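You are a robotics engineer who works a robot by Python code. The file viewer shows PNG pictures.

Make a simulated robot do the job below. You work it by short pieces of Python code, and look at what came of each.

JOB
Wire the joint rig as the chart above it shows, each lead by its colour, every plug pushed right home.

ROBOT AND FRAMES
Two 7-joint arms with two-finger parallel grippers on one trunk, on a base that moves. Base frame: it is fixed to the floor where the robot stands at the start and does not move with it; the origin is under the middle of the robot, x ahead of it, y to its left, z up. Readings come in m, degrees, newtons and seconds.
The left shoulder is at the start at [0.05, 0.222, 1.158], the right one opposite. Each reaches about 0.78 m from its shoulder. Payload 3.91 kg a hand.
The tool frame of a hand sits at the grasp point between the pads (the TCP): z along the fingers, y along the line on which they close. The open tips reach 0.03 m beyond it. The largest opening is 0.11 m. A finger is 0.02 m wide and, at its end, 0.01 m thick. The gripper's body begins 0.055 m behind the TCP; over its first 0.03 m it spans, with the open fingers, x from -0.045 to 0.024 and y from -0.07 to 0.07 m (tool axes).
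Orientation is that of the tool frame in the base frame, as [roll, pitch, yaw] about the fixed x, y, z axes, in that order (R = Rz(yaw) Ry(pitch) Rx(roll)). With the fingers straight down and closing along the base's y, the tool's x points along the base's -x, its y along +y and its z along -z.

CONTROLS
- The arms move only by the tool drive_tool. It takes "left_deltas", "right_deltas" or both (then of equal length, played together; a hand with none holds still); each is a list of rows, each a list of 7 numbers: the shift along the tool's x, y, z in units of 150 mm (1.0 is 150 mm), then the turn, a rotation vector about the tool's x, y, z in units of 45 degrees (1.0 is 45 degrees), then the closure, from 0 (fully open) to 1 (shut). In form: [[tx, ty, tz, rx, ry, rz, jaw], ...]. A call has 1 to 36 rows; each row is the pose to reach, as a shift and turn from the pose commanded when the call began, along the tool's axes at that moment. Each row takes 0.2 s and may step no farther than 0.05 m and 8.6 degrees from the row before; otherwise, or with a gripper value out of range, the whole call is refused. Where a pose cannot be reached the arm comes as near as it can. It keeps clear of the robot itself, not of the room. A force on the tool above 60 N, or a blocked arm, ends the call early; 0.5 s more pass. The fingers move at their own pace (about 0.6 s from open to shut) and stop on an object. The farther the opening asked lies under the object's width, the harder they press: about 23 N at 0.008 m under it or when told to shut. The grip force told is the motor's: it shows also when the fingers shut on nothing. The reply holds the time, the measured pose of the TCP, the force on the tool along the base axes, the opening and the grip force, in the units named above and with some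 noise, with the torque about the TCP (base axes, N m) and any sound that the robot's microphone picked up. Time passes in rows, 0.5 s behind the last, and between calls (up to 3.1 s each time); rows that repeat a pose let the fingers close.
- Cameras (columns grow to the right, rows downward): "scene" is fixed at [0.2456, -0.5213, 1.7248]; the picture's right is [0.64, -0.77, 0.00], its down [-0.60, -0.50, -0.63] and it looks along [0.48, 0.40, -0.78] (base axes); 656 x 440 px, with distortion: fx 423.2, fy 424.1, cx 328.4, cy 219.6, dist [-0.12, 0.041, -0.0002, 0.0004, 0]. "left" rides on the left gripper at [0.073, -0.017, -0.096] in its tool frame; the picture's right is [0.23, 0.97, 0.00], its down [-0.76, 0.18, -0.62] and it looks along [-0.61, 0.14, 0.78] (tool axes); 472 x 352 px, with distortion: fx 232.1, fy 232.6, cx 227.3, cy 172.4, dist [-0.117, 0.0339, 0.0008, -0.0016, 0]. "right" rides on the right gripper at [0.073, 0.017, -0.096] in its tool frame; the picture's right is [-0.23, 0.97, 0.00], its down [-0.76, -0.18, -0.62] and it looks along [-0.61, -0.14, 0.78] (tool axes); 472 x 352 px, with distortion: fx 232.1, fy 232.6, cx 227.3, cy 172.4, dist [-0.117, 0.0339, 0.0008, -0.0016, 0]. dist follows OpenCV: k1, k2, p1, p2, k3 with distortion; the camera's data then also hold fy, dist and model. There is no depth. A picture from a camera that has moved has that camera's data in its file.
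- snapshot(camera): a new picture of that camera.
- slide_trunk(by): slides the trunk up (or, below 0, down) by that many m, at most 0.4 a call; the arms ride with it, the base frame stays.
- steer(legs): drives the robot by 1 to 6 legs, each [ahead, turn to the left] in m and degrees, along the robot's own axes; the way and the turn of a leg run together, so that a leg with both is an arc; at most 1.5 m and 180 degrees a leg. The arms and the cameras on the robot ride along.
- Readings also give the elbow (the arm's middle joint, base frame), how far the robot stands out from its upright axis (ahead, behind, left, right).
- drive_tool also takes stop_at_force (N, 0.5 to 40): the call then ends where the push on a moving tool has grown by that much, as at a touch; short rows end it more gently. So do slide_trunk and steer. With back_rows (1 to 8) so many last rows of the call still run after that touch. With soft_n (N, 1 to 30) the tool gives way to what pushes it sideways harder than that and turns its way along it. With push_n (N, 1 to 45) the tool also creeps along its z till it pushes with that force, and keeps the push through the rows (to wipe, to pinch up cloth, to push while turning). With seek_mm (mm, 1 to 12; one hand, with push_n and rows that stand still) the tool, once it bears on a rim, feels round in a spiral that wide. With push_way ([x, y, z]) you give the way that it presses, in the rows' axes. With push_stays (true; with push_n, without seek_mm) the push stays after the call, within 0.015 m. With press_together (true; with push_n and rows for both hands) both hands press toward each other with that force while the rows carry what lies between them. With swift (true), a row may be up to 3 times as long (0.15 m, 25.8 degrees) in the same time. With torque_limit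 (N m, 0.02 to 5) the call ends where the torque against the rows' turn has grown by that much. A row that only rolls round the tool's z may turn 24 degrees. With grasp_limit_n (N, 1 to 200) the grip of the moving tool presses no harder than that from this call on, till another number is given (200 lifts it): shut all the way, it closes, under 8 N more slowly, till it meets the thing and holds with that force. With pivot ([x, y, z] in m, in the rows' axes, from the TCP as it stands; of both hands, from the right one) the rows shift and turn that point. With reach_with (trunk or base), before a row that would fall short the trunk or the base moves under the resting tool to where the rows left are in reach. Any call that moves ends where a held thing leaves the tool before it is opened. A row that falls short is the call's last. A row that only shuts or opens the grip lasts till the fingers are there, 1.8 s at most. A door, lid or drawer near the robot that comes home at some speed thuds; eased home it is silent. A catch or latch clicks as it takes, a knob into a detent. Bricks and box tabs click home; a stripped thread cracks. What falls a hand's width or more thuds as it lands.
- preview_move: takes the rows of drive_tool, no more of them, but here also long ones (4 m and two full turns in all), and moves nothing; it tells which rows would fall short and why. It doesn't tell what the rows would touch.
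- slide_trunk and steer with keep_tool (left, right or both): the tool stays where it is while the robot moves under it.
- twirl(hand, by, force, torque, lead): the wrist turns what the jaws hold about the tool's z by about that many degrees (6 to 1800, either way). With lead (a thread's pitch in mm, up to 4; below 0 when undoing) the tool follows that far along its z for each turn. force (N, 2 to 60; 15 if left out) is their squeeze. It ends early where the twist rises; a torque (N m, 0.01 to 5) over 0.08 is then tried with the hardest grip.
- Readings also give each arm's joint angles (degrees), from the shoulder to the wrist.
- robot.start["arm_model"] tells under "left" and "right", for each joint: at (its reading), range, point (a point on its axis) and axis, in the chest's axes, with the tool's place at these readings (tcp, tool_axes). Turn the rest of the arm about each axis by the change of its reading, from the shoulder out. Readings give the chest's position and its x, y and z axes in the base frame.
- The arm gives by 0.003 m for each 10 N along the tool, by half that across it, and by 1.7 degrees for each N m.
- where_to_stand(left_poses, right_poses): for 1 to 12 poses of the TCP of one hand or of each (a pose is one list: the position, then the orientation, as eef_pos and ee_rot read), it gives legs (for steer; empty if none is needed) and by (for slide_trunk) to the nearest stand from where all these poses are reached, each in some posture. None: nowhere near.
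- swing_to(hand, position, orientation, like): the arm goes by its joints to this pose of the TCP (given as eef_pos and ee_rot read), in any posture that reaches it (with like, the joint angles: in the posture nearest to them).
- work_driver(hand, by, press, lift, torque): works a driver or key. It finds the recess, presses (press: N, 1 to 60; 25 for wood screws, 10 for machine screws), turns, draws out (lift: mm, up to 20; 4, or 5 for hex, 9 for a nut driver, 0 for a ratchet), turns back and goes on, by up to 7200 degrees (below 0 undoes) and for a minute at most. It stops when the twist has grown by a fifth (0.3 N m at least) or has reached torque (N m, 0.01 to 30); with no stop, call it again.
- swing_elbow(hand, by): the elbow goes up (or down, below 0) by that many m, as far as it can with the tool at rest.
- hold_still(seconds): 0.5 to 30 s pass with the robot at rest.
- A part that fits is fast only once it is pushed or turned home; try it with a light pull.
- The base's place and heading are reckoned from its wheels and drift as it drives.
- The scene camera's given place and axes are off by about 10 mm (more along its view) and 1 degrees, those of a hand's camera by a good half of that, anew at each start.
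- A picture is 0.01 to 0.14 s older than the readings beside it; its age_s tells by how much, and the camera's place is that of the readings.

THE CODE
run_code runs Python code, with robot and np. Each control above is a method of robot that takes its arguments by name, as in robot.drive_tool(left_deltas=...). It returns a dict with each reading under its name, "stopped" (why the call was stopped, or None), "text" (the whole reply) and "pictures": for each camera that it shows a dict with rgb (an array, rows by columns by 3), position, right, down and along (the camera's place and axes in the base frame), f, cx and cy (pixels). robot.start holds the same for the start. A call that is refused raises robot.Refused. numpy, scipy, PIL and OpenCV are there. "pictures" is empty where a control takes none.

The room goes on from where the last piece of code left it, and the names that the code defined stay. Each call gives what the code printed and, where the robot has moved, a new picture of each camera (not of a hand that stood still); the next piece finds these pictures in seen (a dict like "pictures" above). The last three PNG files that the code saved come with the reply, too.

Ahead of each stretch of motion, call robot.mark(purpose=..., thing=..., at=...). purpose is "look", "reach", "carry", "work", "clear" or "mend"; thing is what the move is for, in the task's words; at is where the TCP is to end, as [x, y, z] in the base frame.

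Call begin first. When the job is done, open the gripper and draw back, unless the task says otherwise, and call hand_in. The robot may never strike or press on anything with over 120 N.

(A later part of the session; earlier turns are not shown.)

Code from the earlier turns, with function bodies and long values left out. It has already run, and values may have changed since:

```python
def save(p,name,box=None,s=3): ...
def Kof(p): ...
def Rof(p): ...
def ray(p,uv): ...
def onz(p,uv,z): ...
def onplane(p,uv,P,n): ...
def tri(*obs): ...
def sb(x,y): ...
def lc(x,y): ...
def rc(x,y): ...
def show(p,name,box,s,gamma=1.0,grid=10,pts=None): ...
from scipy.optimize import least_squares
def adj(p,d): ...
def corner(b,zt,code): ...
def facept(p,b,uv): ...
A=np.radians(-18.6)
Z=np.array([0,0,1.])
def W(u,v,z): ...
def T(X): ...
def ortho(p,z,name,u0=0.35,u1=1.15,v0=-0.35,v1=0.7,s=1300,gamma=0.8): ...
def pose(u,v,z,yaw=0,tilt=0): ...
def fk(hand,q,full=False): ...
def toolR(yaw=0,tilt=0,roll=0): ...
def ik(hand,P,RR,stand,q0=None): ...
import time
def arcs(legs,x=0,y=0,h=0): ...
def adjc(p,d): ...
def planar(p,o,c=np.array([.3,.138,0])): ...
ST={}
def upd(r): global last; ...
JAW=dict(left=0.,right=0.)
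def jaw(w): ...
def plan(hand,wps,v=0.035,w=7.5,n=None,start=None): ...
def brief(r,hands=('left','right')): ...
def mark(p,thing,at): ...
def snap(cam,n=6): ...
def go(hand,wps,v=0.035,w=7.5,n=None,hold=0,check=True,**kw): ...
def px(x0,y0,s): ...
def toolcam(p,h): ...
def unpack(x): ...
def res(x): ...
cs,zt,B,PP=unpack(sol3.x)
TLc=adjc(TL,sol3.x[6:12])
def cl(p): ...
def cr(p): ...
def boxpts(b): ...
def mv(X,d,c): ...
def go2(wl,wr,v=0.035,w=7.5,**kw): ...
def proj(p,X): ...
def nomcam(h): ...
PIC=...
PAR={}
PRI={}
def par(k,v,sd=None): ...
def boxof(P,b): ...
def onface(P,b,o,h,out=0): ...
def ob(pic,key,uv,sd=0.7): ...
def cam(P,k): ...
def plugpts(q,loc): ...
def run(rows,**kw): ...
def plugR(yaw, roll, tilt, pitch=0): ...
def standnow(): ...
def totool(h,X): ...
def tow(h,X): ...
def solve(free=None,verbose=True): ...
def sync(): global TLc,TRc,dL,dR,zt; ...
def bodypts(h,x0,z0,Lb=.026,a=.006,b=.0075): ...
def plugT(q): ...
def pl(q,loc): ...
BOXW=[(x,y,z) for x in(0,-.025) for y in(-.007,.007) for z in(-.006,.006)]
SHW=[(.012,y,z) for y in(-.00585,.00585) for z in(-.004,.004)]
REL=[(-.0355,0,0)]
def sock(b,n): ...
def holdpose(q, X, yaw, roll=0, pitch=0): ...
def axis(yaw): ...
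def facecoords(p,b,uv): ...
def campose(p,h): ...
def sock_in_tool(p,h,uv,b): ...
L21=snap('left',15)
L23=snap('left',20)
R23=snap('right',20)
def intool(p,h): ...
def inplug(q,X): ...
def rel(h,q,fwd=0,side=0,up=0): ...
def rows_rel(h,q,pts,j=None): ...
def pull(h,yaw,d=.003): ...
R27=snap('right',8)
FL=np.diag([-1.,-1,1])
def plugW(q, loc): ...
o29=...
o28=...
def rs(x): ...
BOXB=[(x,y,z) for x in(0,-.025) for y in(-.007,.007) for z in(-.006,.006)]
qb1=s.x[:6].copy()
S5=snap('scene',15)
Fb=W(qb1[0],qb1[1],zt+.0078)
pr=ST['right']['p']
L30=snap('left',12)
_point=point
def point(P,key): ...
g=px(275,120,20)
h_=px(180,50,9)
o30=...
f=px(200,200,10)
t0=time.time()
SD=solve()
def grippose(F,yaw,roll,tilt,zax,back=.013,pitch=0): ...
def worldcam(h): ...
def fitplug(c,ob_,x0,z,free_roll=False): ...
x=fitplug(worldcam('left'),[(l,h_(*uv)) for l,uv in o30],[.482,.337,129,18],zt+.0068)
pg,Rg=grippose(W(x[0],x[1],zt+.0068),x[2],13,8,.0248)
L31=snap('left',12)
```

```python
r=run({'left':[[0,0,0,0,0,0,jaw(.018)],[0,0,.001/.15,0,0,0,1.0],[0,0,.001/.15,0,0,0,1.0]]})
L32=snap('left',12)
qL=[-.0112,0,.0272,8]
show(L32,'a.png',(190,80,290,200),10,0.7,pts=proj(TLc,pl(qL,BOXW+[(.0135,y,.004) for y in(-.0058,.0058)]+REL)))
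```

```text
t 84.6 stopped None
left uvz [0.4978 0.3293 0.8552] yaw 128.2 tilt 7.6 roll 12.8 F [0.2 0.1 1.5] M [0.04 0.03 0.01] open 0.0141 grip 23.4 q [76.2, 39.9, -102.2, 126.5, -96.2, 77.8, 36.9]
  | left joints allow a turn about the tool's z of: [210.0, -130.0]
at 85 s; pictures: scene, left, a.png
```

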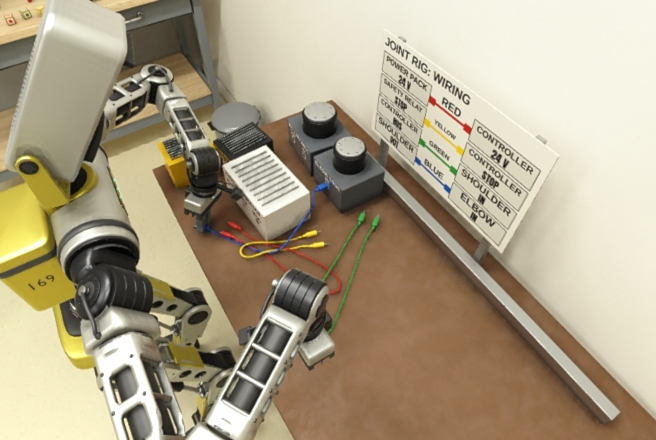

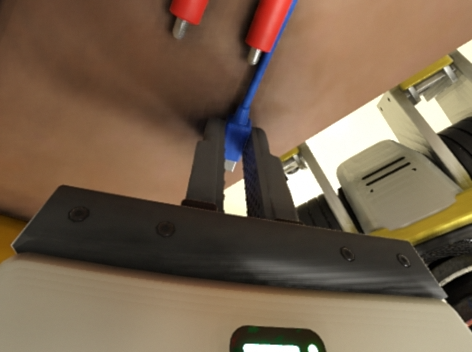

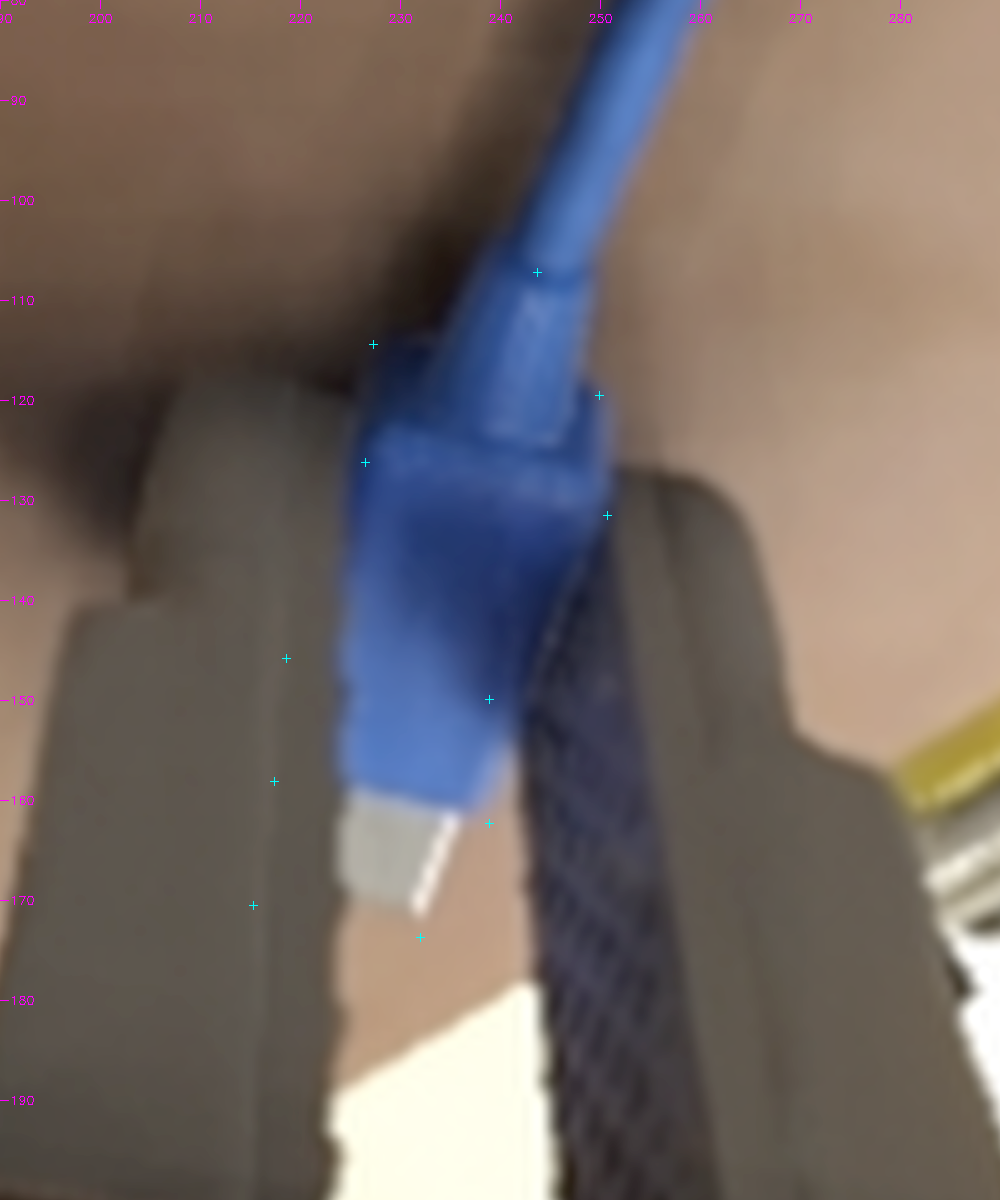

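```python
qL=[-.0103,0,.0268,8]
mark('carry','blue lead plug',holdpose(qL,*sock('sh2','shOUT'))[0])
go('left',[holdpose(qL,W(.472,.32,zt+.016),135,8),holdpose(qL,W(.455,.22,zt+.018),155,3),holdpose(qL,W(.46,.11,zt+.02),170,0)],v=.025,w=6)
S6=snap('scene',10);L33=snap('left',6)
show(S6,'a.png',(200,180,350,320),8,0.7)
```

```text
t 87.4 stopped None
left uvz [0.4737 0.1075 0.8673] yaw 169.7 tilt 8.2 roll 0.3 F [-0.   0.4 -0.4] M [ 0.    0.02 -0.02] open 0.0141 grip 22.3 q [72.1, -7.7, -96.1, 98.1, -99.9, 87.6, 97.5]
  | left joints allow a turn about the tool's z of: [270.0, -80.0]
at 87 s; pictures: scene, left, a.png
```

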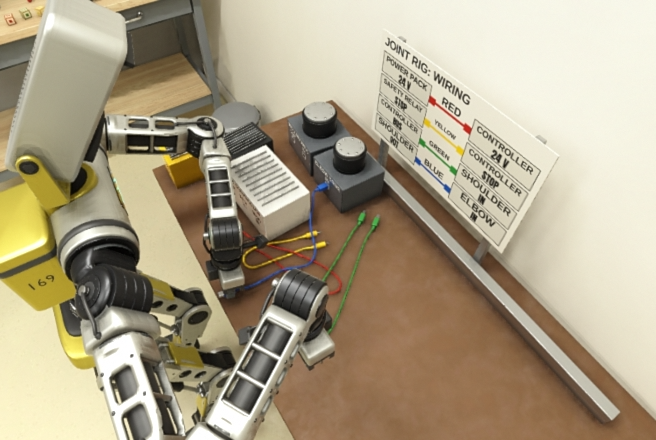

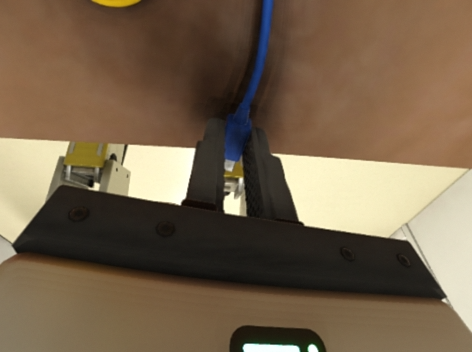

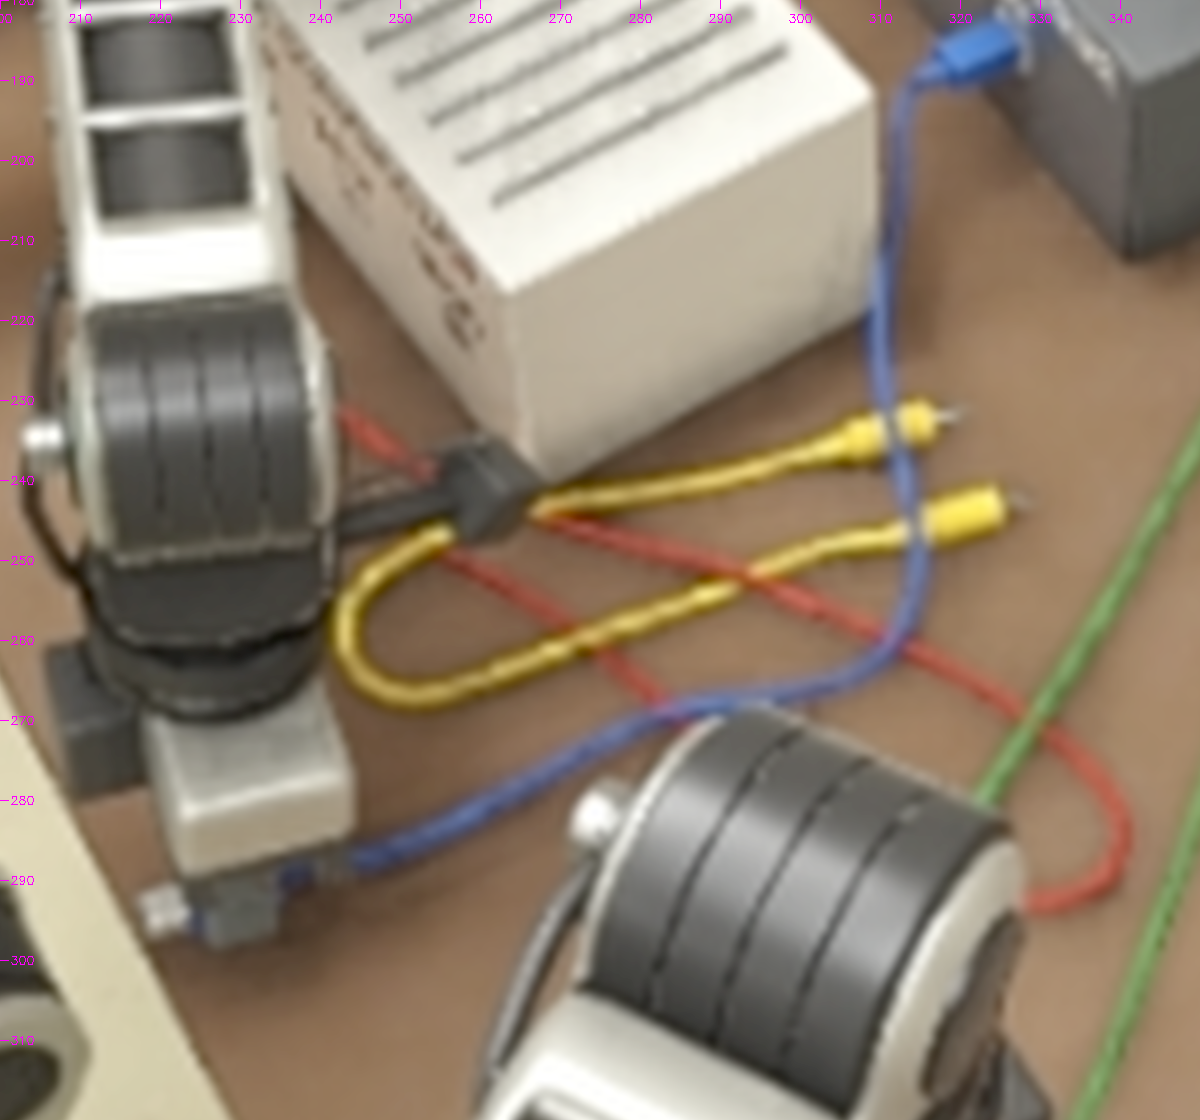

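```python
Xo,yo=sock('sh2','shOUT');print(T(Xo),yo)
go('left',[holdpose(qL,W(.52,.11,.93),155),holdpose(qL,W(.68,.16,.99),110),holdpose(qL,W(.785,.29,.975),85),holdpose(qL,W(.80,.41,.93),45),holdpose(qL,Xo-axis(yo)*.024+Z*.035,yo)],v=.03,w=7.5)
L34=snap('left',12);S7=snap('scene',8)
show(L34,'a.png',(100,40,340,220),6,0.6,pts=np.vstack([proj(cl(L34),[Xo]),proj(TLc,pl(qL,BOXW+SHW+REL))]));show(S7,'b.png',(220,90,390,260),7,0.7)
```

```text
[0.8515 0.4648 0.8679] -6.260348054026471
t 93.8 stopped None
left uvz [0.8124 0.4709 0.9273] yaw -5.8 tilt 8.2 roll -0.0 F [ 0.6 -2.8  0.6] M [-0.05  0.03  0.05] open 0.0141 grip 23.3 q [85.7, 40.1, -91.3, 73.5, -96.0, 78.0, -150.6]
  | left joints allow a turn about the tool's z of: [20.0, -320.0]
at 94 s; pictures: scene, left, a.png, b.png
```

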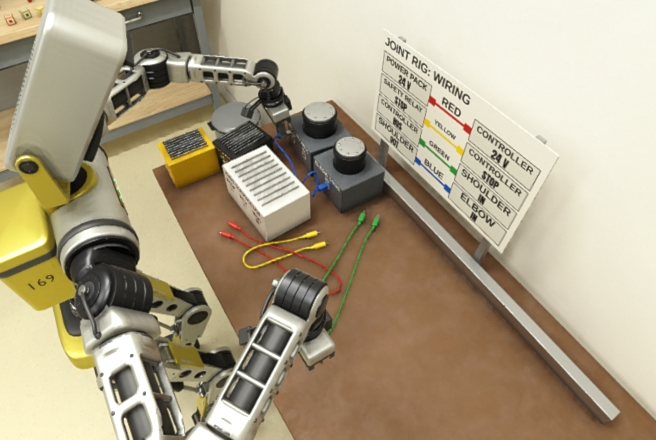

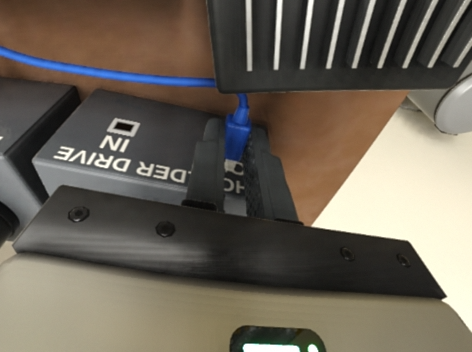

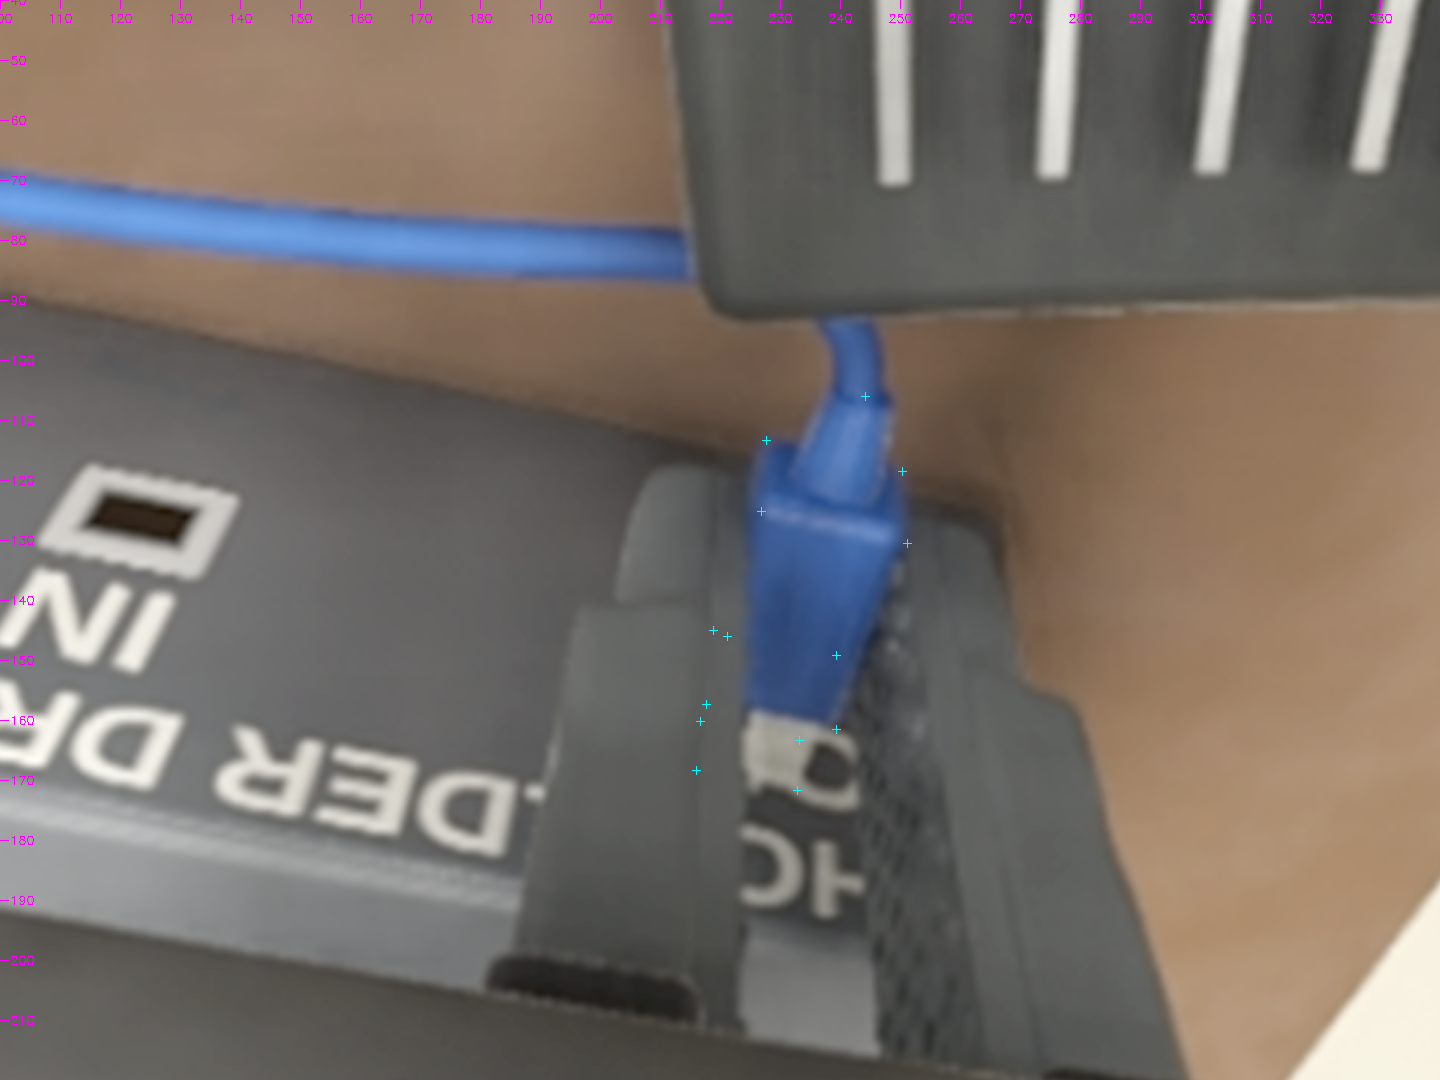

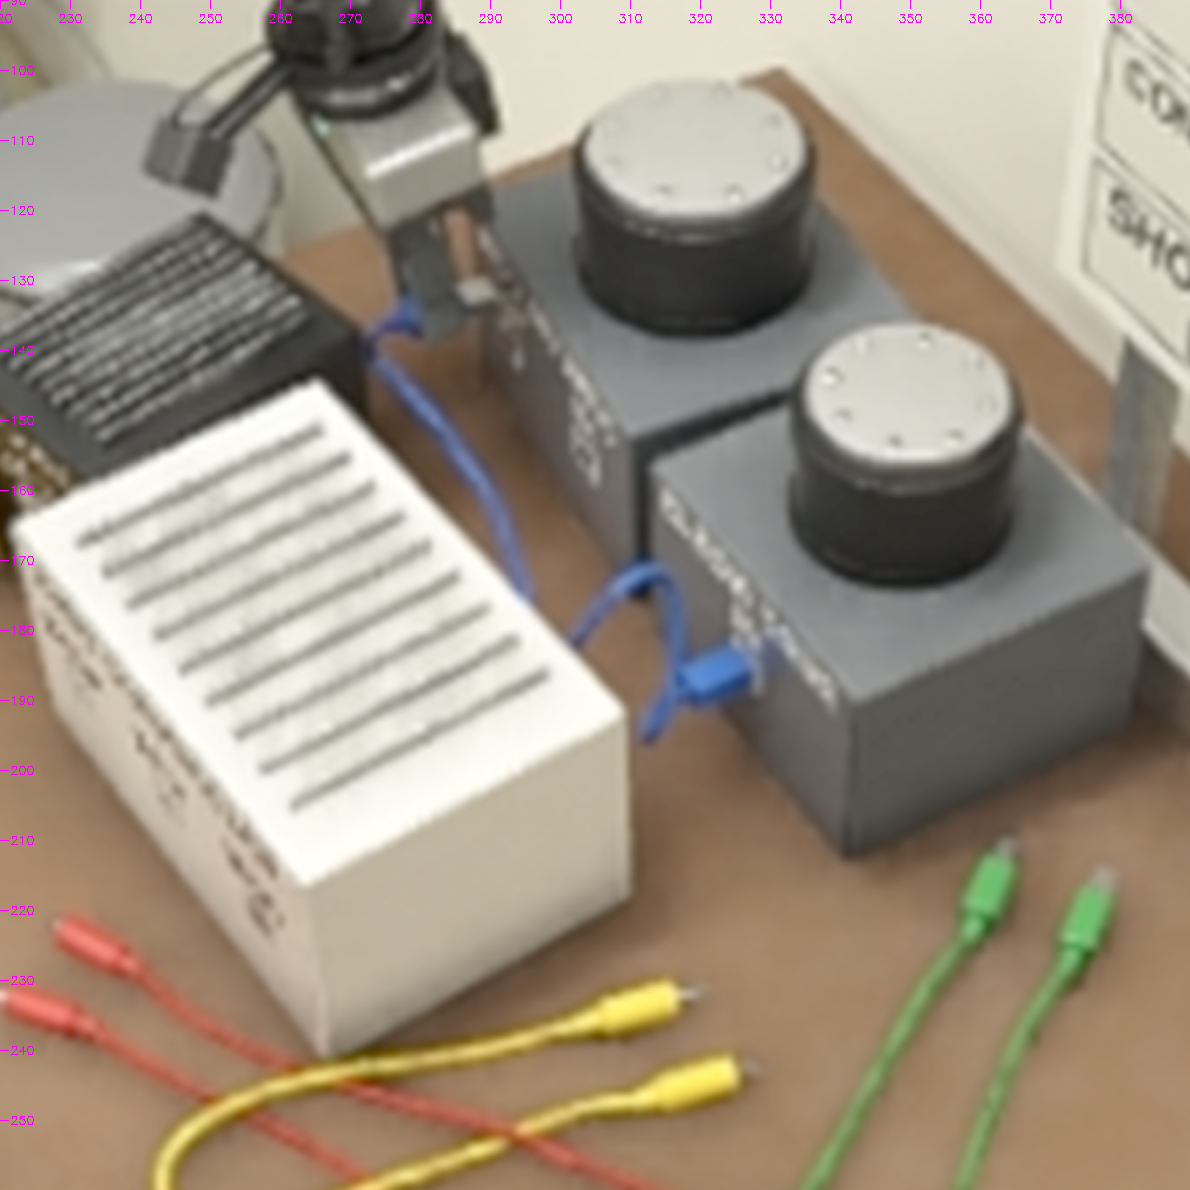

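```python
f=px(100,40,6)
Xi,_=sock('sh2','shIN')
Xm=onz(worldcam('left'),f(140,521),Xi[2]); Xm2=onz(cl(L34),f(140,521),Xi[2]); print(T(Xm-Xi),T(Xm2-Xi))
Xo2=Xo+0.5*(Xm-Xi)
go('left',[holdpose(qL,Xo2-axis(yo)*.021+Z*.02,yo),holdpose(qL,Xo2-axis(yo)*.0205,yo)],v=.012,hold=1,stop_at_force=6)
L35=snap('left',15)
FR=lambda D:[(D,y,z) for y in(-.0107,.0107) for z in(-.0094,.0094)]
show(L35,'a.png',(190,110,290,210),10,0.55,pts=proj(TLc,pl(qL,BOXW+SHW+FR(.0205))))
```

```text
[ 0.0008 -0.0013  0.    ] [0.0008 0.0003 0.    ]
t 96.1 stopped None
left uvz [0.8178 0.4703 0.8915] yaw -6.4 tilt 8.0 roll 0.1 F [ 1.3 -0.2  0.3] M [0.   0.02 0.01] open 0.014 grip 22.6 q [82.2, 38.3, -92.3, 70.3, -97.4, 74.3, -152.0]
  | left joints allow a turn about the tool's z of: [20.0, -320.0]
at 96 s; pictures: scene, left, a.png
```

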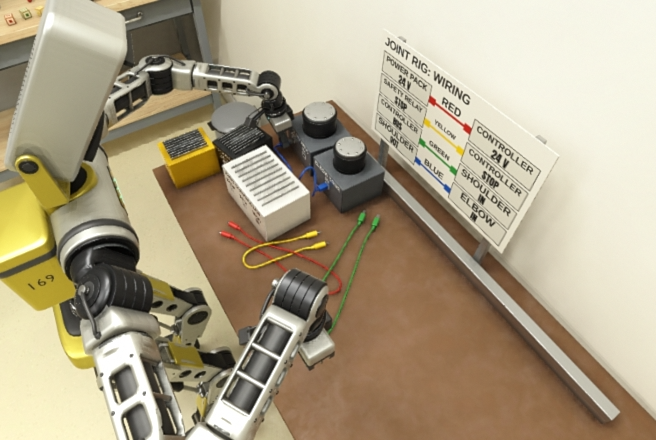

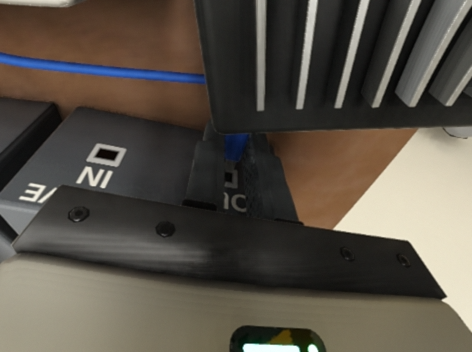

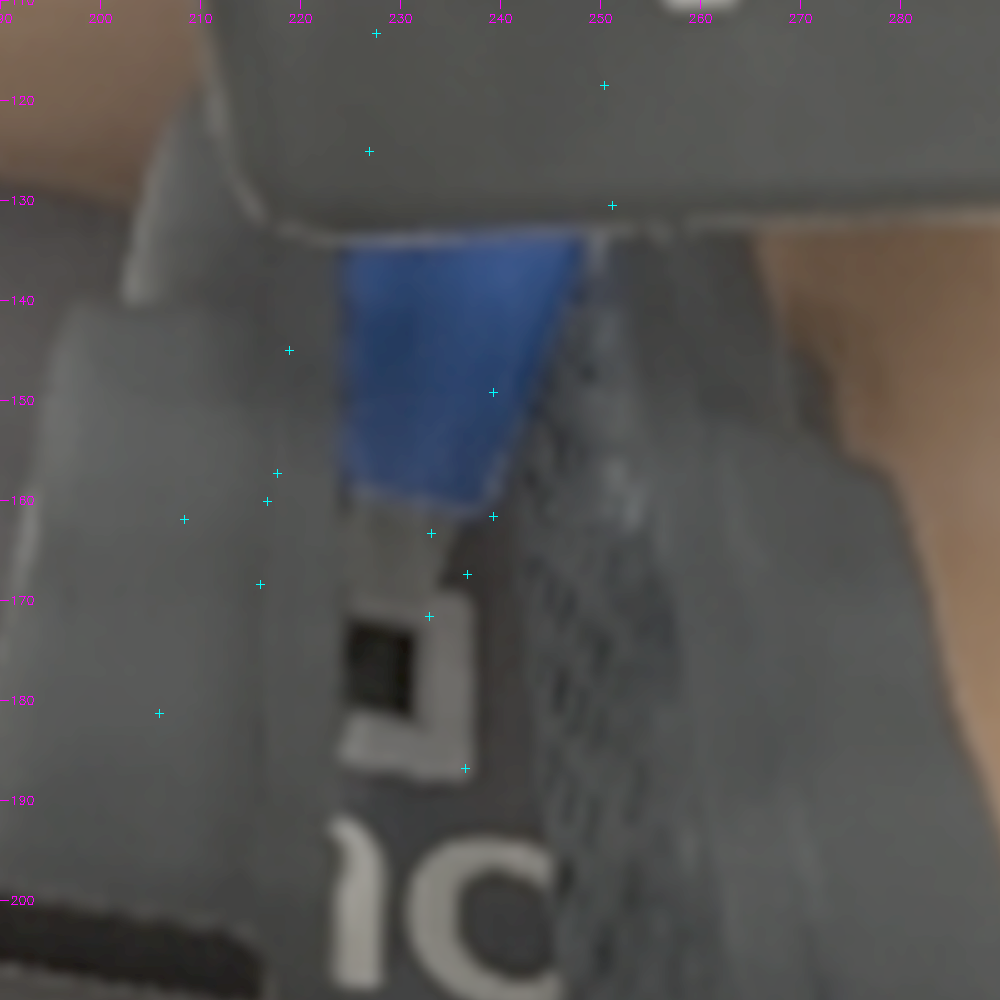

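```python
def insert(h,q,yaw,thing,corr=(0,0,0),push=16,seek=3):
    o,a,sd,up=plugT(q)
    p0=ST[h]['p'].copy()
    mark('work',thing,p0+axis(yaw)*.018)
    if np.abs(corr).max()>0: run({h:rows_rel(h,q,[corr])})
    r=run({h:[[0,0,0,0,0,0,JAW[h]]]*3},push_n=push,seek_mm=seek,push_way=[float(x) for x in a])
    print('travel',T(ST[h]['mp']-p0)); return r
r=insert('left',qL,yo,'blue lead plug',(.003,.0006,.0008))
L36=snap('left',12)
if 'snap' in r['text']:
    pull('left',yo,.0035); L37=snap('left',12)
    show(L37,'b.png',(190,110,290,210),9,0.55,pts=proj(TLc,pl(qL,BOXW+FR(0))))
show(L36,'a.png',(190,110,290,210),9,0.55,pts=proj(TLc,pl(qL,BOXW+FR(0))))
```

```text
t 96.6 stopped None
left uvz [0.82   0.4695 0.8944] yaw -6.4 tilt 8.0 roll 0.1 F [-0.3 -0.  -0.9] M [-0.02 -0.01  0.01] open 0.014 grip 23.6 q [82.3, 37.8, -92.1, 69.3, -97.2, 74.4, -152.5]
  | left joints allow a turn about the tool's z of: [20.0, -320.0]
t 103.5 stopped stopped in row 3 (left hand): it sank and bears again, or is held from two sides; the commanded pose is now the measured one
left uvz [0.8354 0.4684 0.8999] yaw -6.1 tilt 2.4 roll 0.0 F [-5.6  0.2  2. ] M [-0.04 -0.03  0.01] open 0.0141 grip 22.9 q [83.1, 30.6, -91.3, 55.7, -93.1, 80.5, -159.5]
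  | left joints allow a turn about the tool's z of: [10.0, -330.0]
  | the left tool went since the first touch: [0.0125, -0.0061, 0.0063]
  | heard: snap
  | stopped in row 3 (left hand): it sank and bears again, or is held from two sides; the commanded pose is now the measured one
travel [ 0.0177 -0.0005  0.0075]
t 104.4 stopped None
left uvz [0.8351 0.4684 0.8997] yaw -6.0 tilt 2.9 roll 0.1 F [ 4.8 -0.2  0.2] M [ 0.   -0.2   0.03] open 0.0141 grip 22.3 q [83.1, 31.4, -91.3, 57.2, -93.5, 80.0, -158.6]
  | left joints allow a turn about the tool's z of: [10.0, -330.0]
at 104 s; pictures: scene, left, b.png, a.png
```

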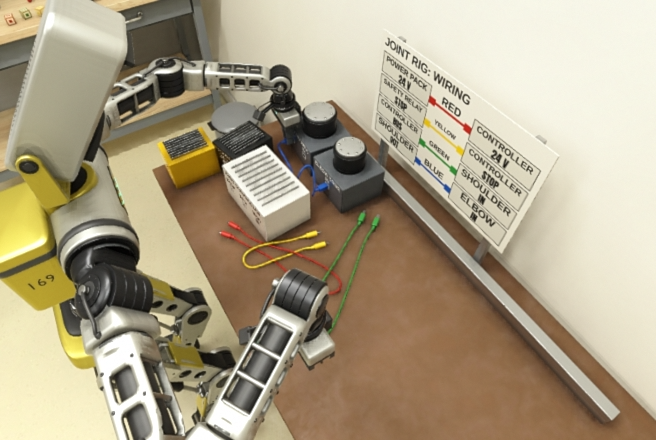

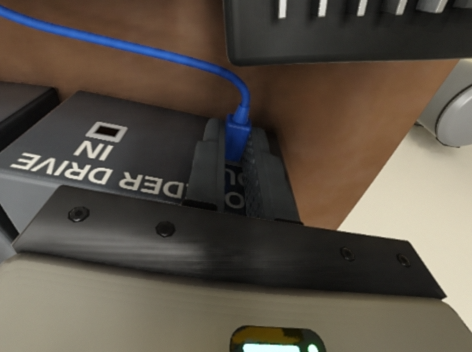

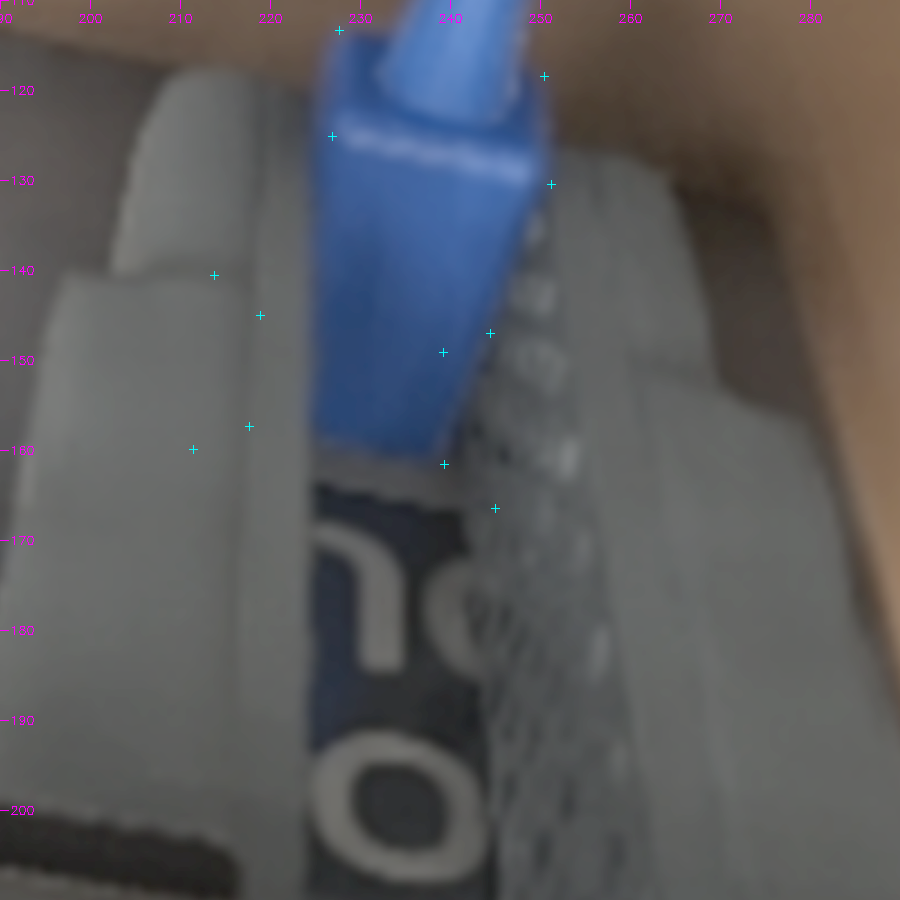

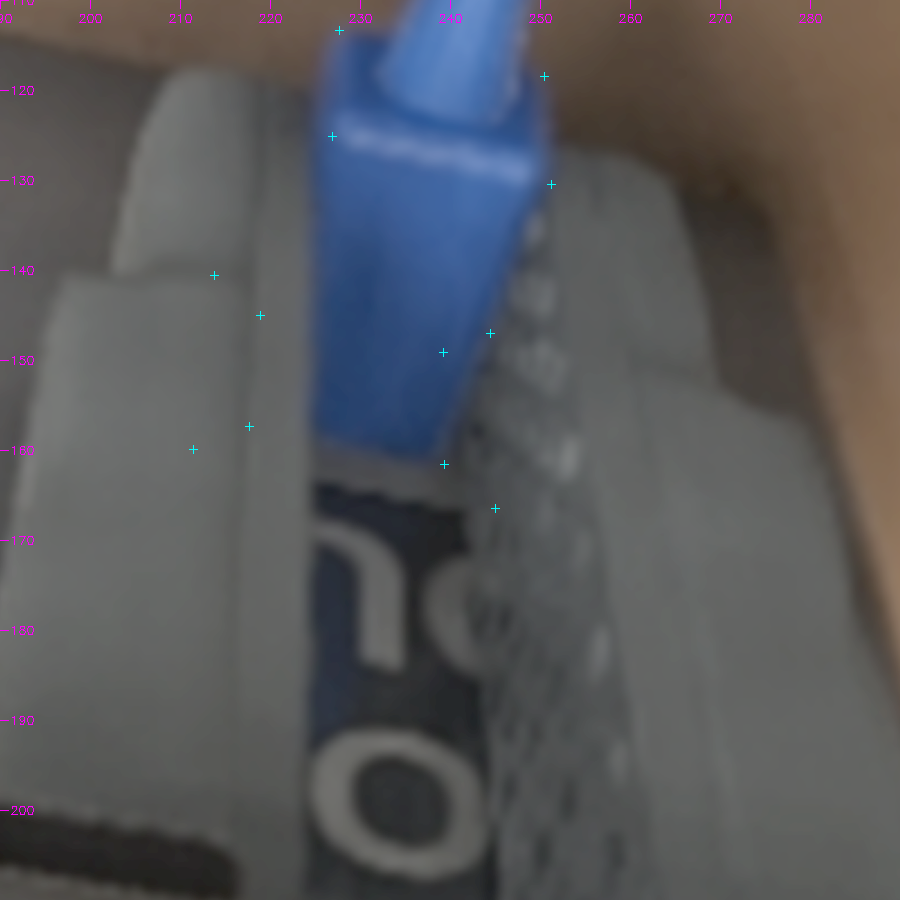

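```python
def release(h,yaw,w=.028,relax=.0015):
    v=ST[h]['R'].T@axis(yaw)
    return run({h:[[*map(float,v*relax/.15),0,0,0,jaw(w)]]*2})
mark('clear','blue lead plug',W(.80,.47,.99))
release('left',yo)
p_=ST['left']['p'].copy();Rc=ST['left']['R']
go('left',[(p_+W(-.012,0,.03),Rc),(p_+W(-.035,-.02,.09),plugR(0,-10,6))],v=.03)
L38=snap('left',12);S8=snap('scene',12)
show(L38,'a.png',(60,0,340,200),5,0.6);show(S8,'b.png',(255,110,345,210),12,0.7)
for c,n,uvs in((cr(R23),'R23',[px(100,60,5)(*u) for u in[(0,455),(160,567),(0,590),(80,668),(120,700),(250,745)]]),):
    print([T(onz(c,uv,zt+.007)) for uv in uvs])
```

```text
t 104.9 stopped None
left uvz [0.8332 0.468  0.8985] yaw -6.1 tilt 2.4 roll -0.1 F [-0.3 -0.2  0.2] M [ 0.01 -0.01 -0.02] open 0.028 grip 0.0 q [82.9, 31.1, -91.2, 56.6, -93.1, 80.3, -159.0]
  | left joints allow a turn about the tool's z of: [10.0, -330.0]
t 106.4 stopped None
left uvz [0.7996 0.4468 0.9884] yaw 1.0 tilt 5.7 roll -10.0 F [-0.7  0.2  0.6] M [-0.03 -0.02 -0.03] open 0.028 grip 0.0 q [88.6, 42.3, -84.8, 76.5, -87.3, 83.3, -144.4]
  | left joints allow a turn about the tool's z of: [20.0, -310.0]
[array([0.8188, 0.1046, 0.8295]), array([0.851 , 0.1156, 0.8295]), array([0.8481, 0.0832, 0.8295]), array([0.8734, 0.0837, 0.8295]), array([0.8854, 0.0854, 0.8295]), array([0.9084, 0.1033, 0.8295])]
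at 106 s; pictures: scene, left, a.png, b.png
```

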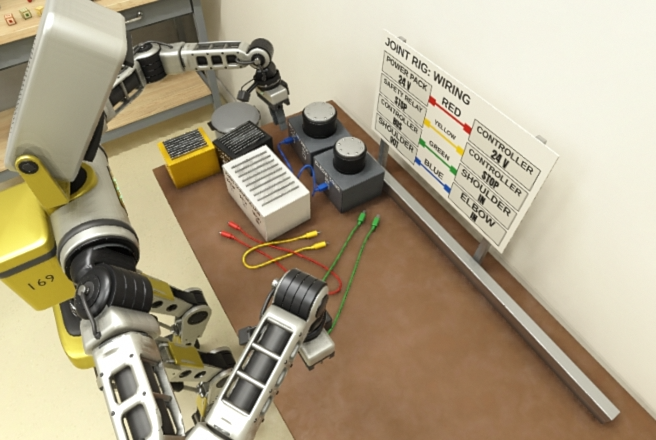

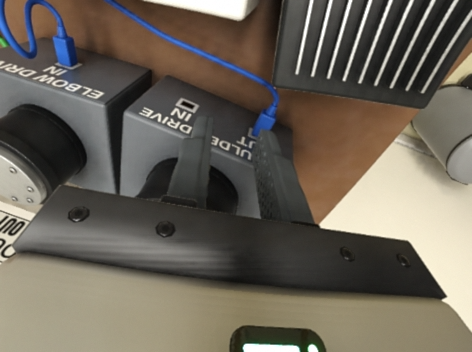

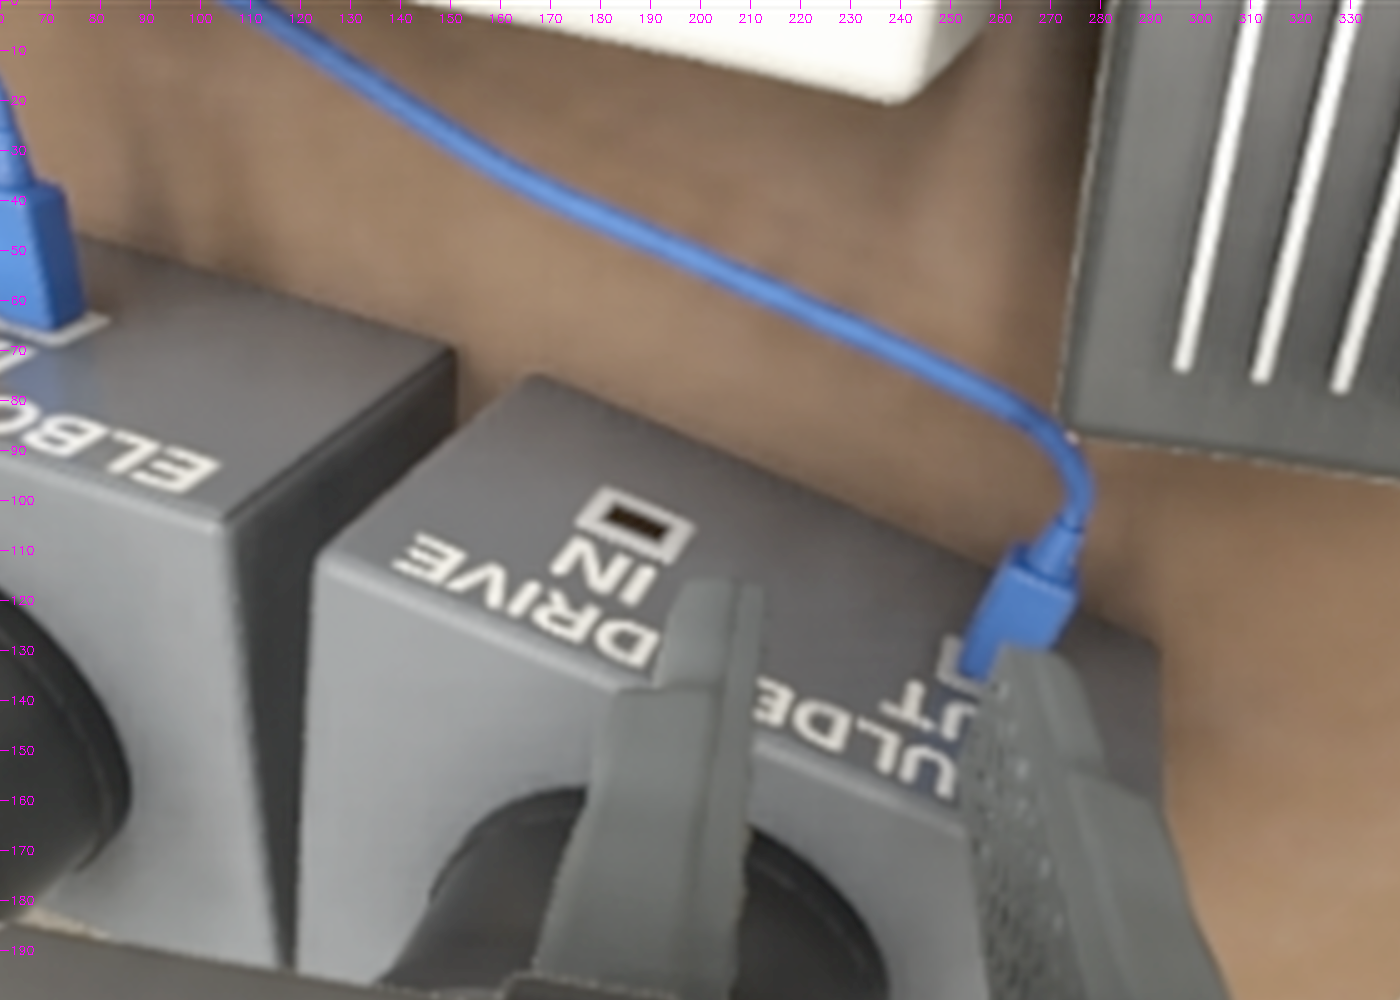

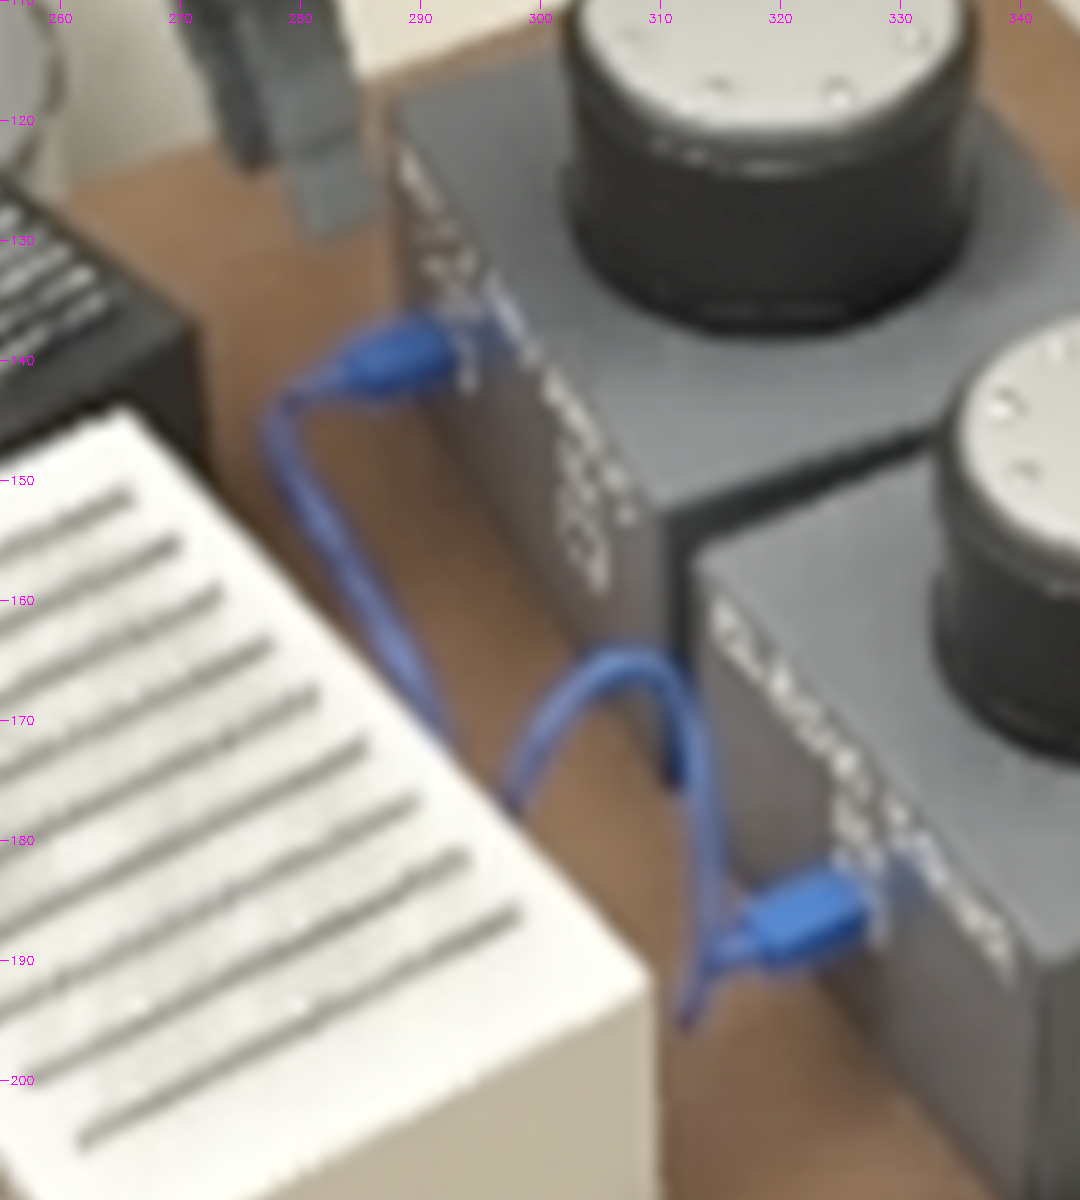

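```python
HP=W(.76,.17,.985)
pT,RT=grippose(HP,0,-45,10,.022)
Cg=W(.856,.074,zt+.005); Rg=plugR(32,0,10)@FL
pg=Cg-Rg@np.array([.0016,0,.024])
mark('reach','green lead plug',pg)
r=go2([(pT-RT[:,2]*.09+Z*.01,RT,jaw(.028))],[(W(.70,-.03,.99),toolR(-80,0)),(pg-Rg[:,2]*.045,Rg,jaw(.018))],v=.035,w=8)
R39=snap('right',15)
show(R39,'a.png',(130,0,330,190),6.5,0.7)
```

```text
t 111.2 stopped None
left uvz [0.7293 0.2476 1.0727] yaw 7.0 tilt 7.0 roll -44.7 F [-1.2  0.9 -0.6] M [-0.    0.01  0.01] open 0.028 grip 0.0 q [84.8, 38.7, -74.7, 99.3, -79.5, 58.7, -117.2]
right uvz [0.845  0.0681 0.8952] yaw -148.0 tilt -9.8 roll -0.3 F [ 0.2 -1.  -0.6] M [ 0.02 -0.   -0.03] open 0.0184 grip 0.1 q [90.8, 19.5, -110.2, 54.8, -77.5, 64.5, 0.2]
  | left joints allow a turn about the tool's z of: [50.0, -350.0]
  | right joints allow a turn about the tool's z of: [170.0, -170.0]
at 111 s; pictures: scene, right, left, a.png
```

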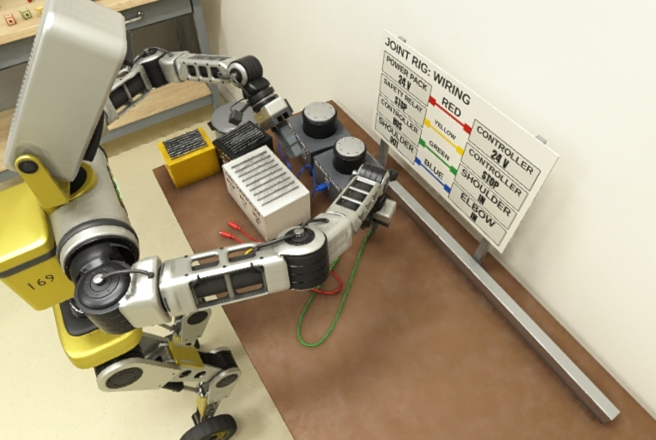

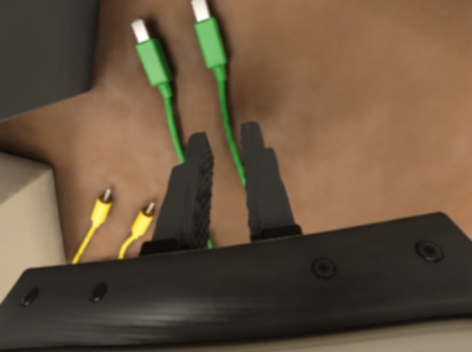

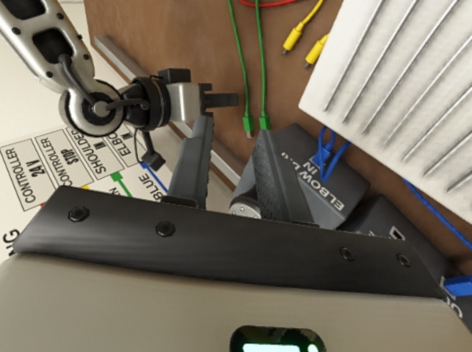

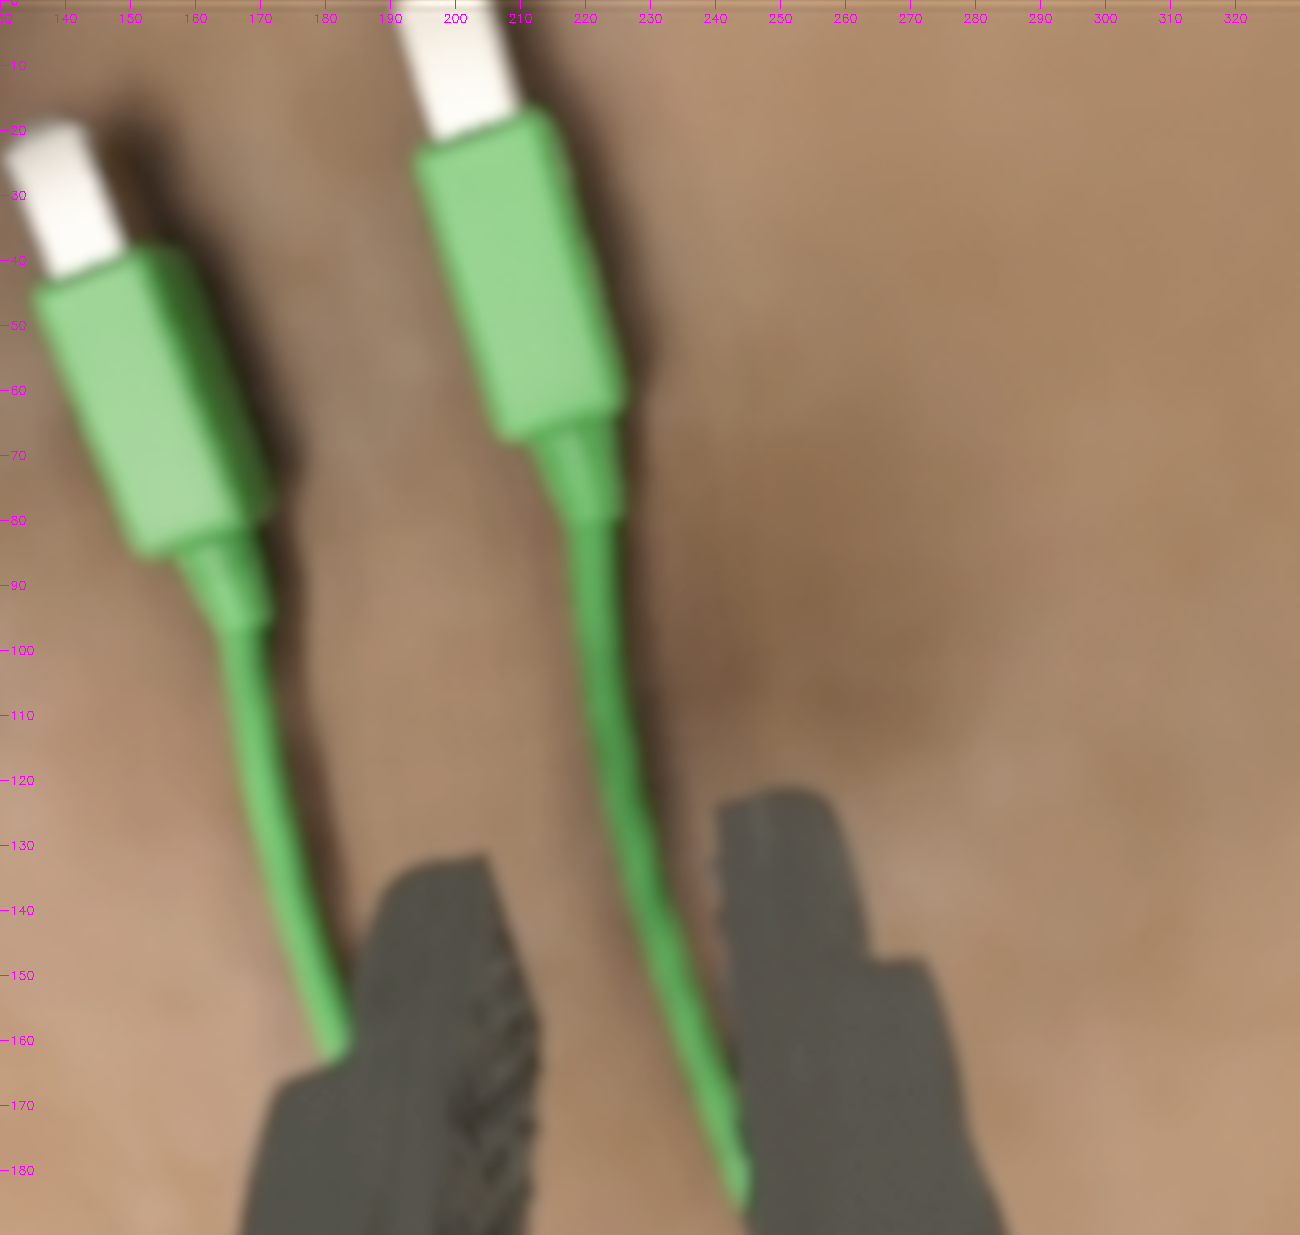

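```python
f=px(130,0,6.5);c=worldcam('right')
def A_(a,b): d=T(a-b); return np.degrees(np.arctan2(d[1],d[0]))
top=[onz(c,f(*uv),zt+.014) for uv in[(412,150),(540,105),(497,447),(625,408)]]
print([T(x) for x in top],np.linalg.norm(top[0]-top[1]),A_(top[0]+top[1],top[2]+top[3]))
cab=[onz(c,f(*uv),zt+z) for uv,z in[((596,520),.007),((597,620),.006),((607,720),.005),((630,830),.004),((680,990),.003)]]
print([T(x) for x in cab],A_(cab[0],cab[2]),A_(cab[1],cab[3]))
top1=[onz(c,f(*uv),zt+.014) for uv in[(30,293),(145,248),(140,565),(248,527)]]
cab1=[onz(c,f(*uv),zt+z) for uv,z in[((245,630),.007),((243,720),.006),((260,820),.005),((295,940),.004)]]
print([T(x) for x in top1],A_(top1[0]+top1[1],top1[2]+top1[3]),[T(x) for x in cab1],A_(cab1[0],cab1[2]))
```

```text
[array([0.9026, 0.1104, 0.8365]), array([0.9097, 0.1005, 0.8365]), array([0.8803, 0.0955, 0.8365]), array([0.8878, 0.0849, 0.8365])] 0.012240319227362696 34.50592630747943
[array([0.876 , 0.0844, 0.8295]), array([0.8662, 0.0811, 0.8285]), array([0.8561, 0.0766, 0.8275]), array([0.8447, 0.0701, 0.8265]), array([0.8274, 0.0578, 0.8255])] 21.314871150503752 27.103335106863977
[array([0.8799, 0.1423, 0.8365]), array([0.8871, 0.1323, 0.8365]), array([0.858 , 0.1269, 0.8365]), array([0.8652, 0.117 , 0.8365])] 35.03205116789745 [array([0.8531, 0.1166, 0.8295]), array([0.843 , 0.1148, 0.8285]), array([0.8319, 0.1106, 0.8275]), array([0.8183, 0.1035, 0.8265])] 15.706723239202148
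at 111 s; pictures: none, as the robot has not moved
```

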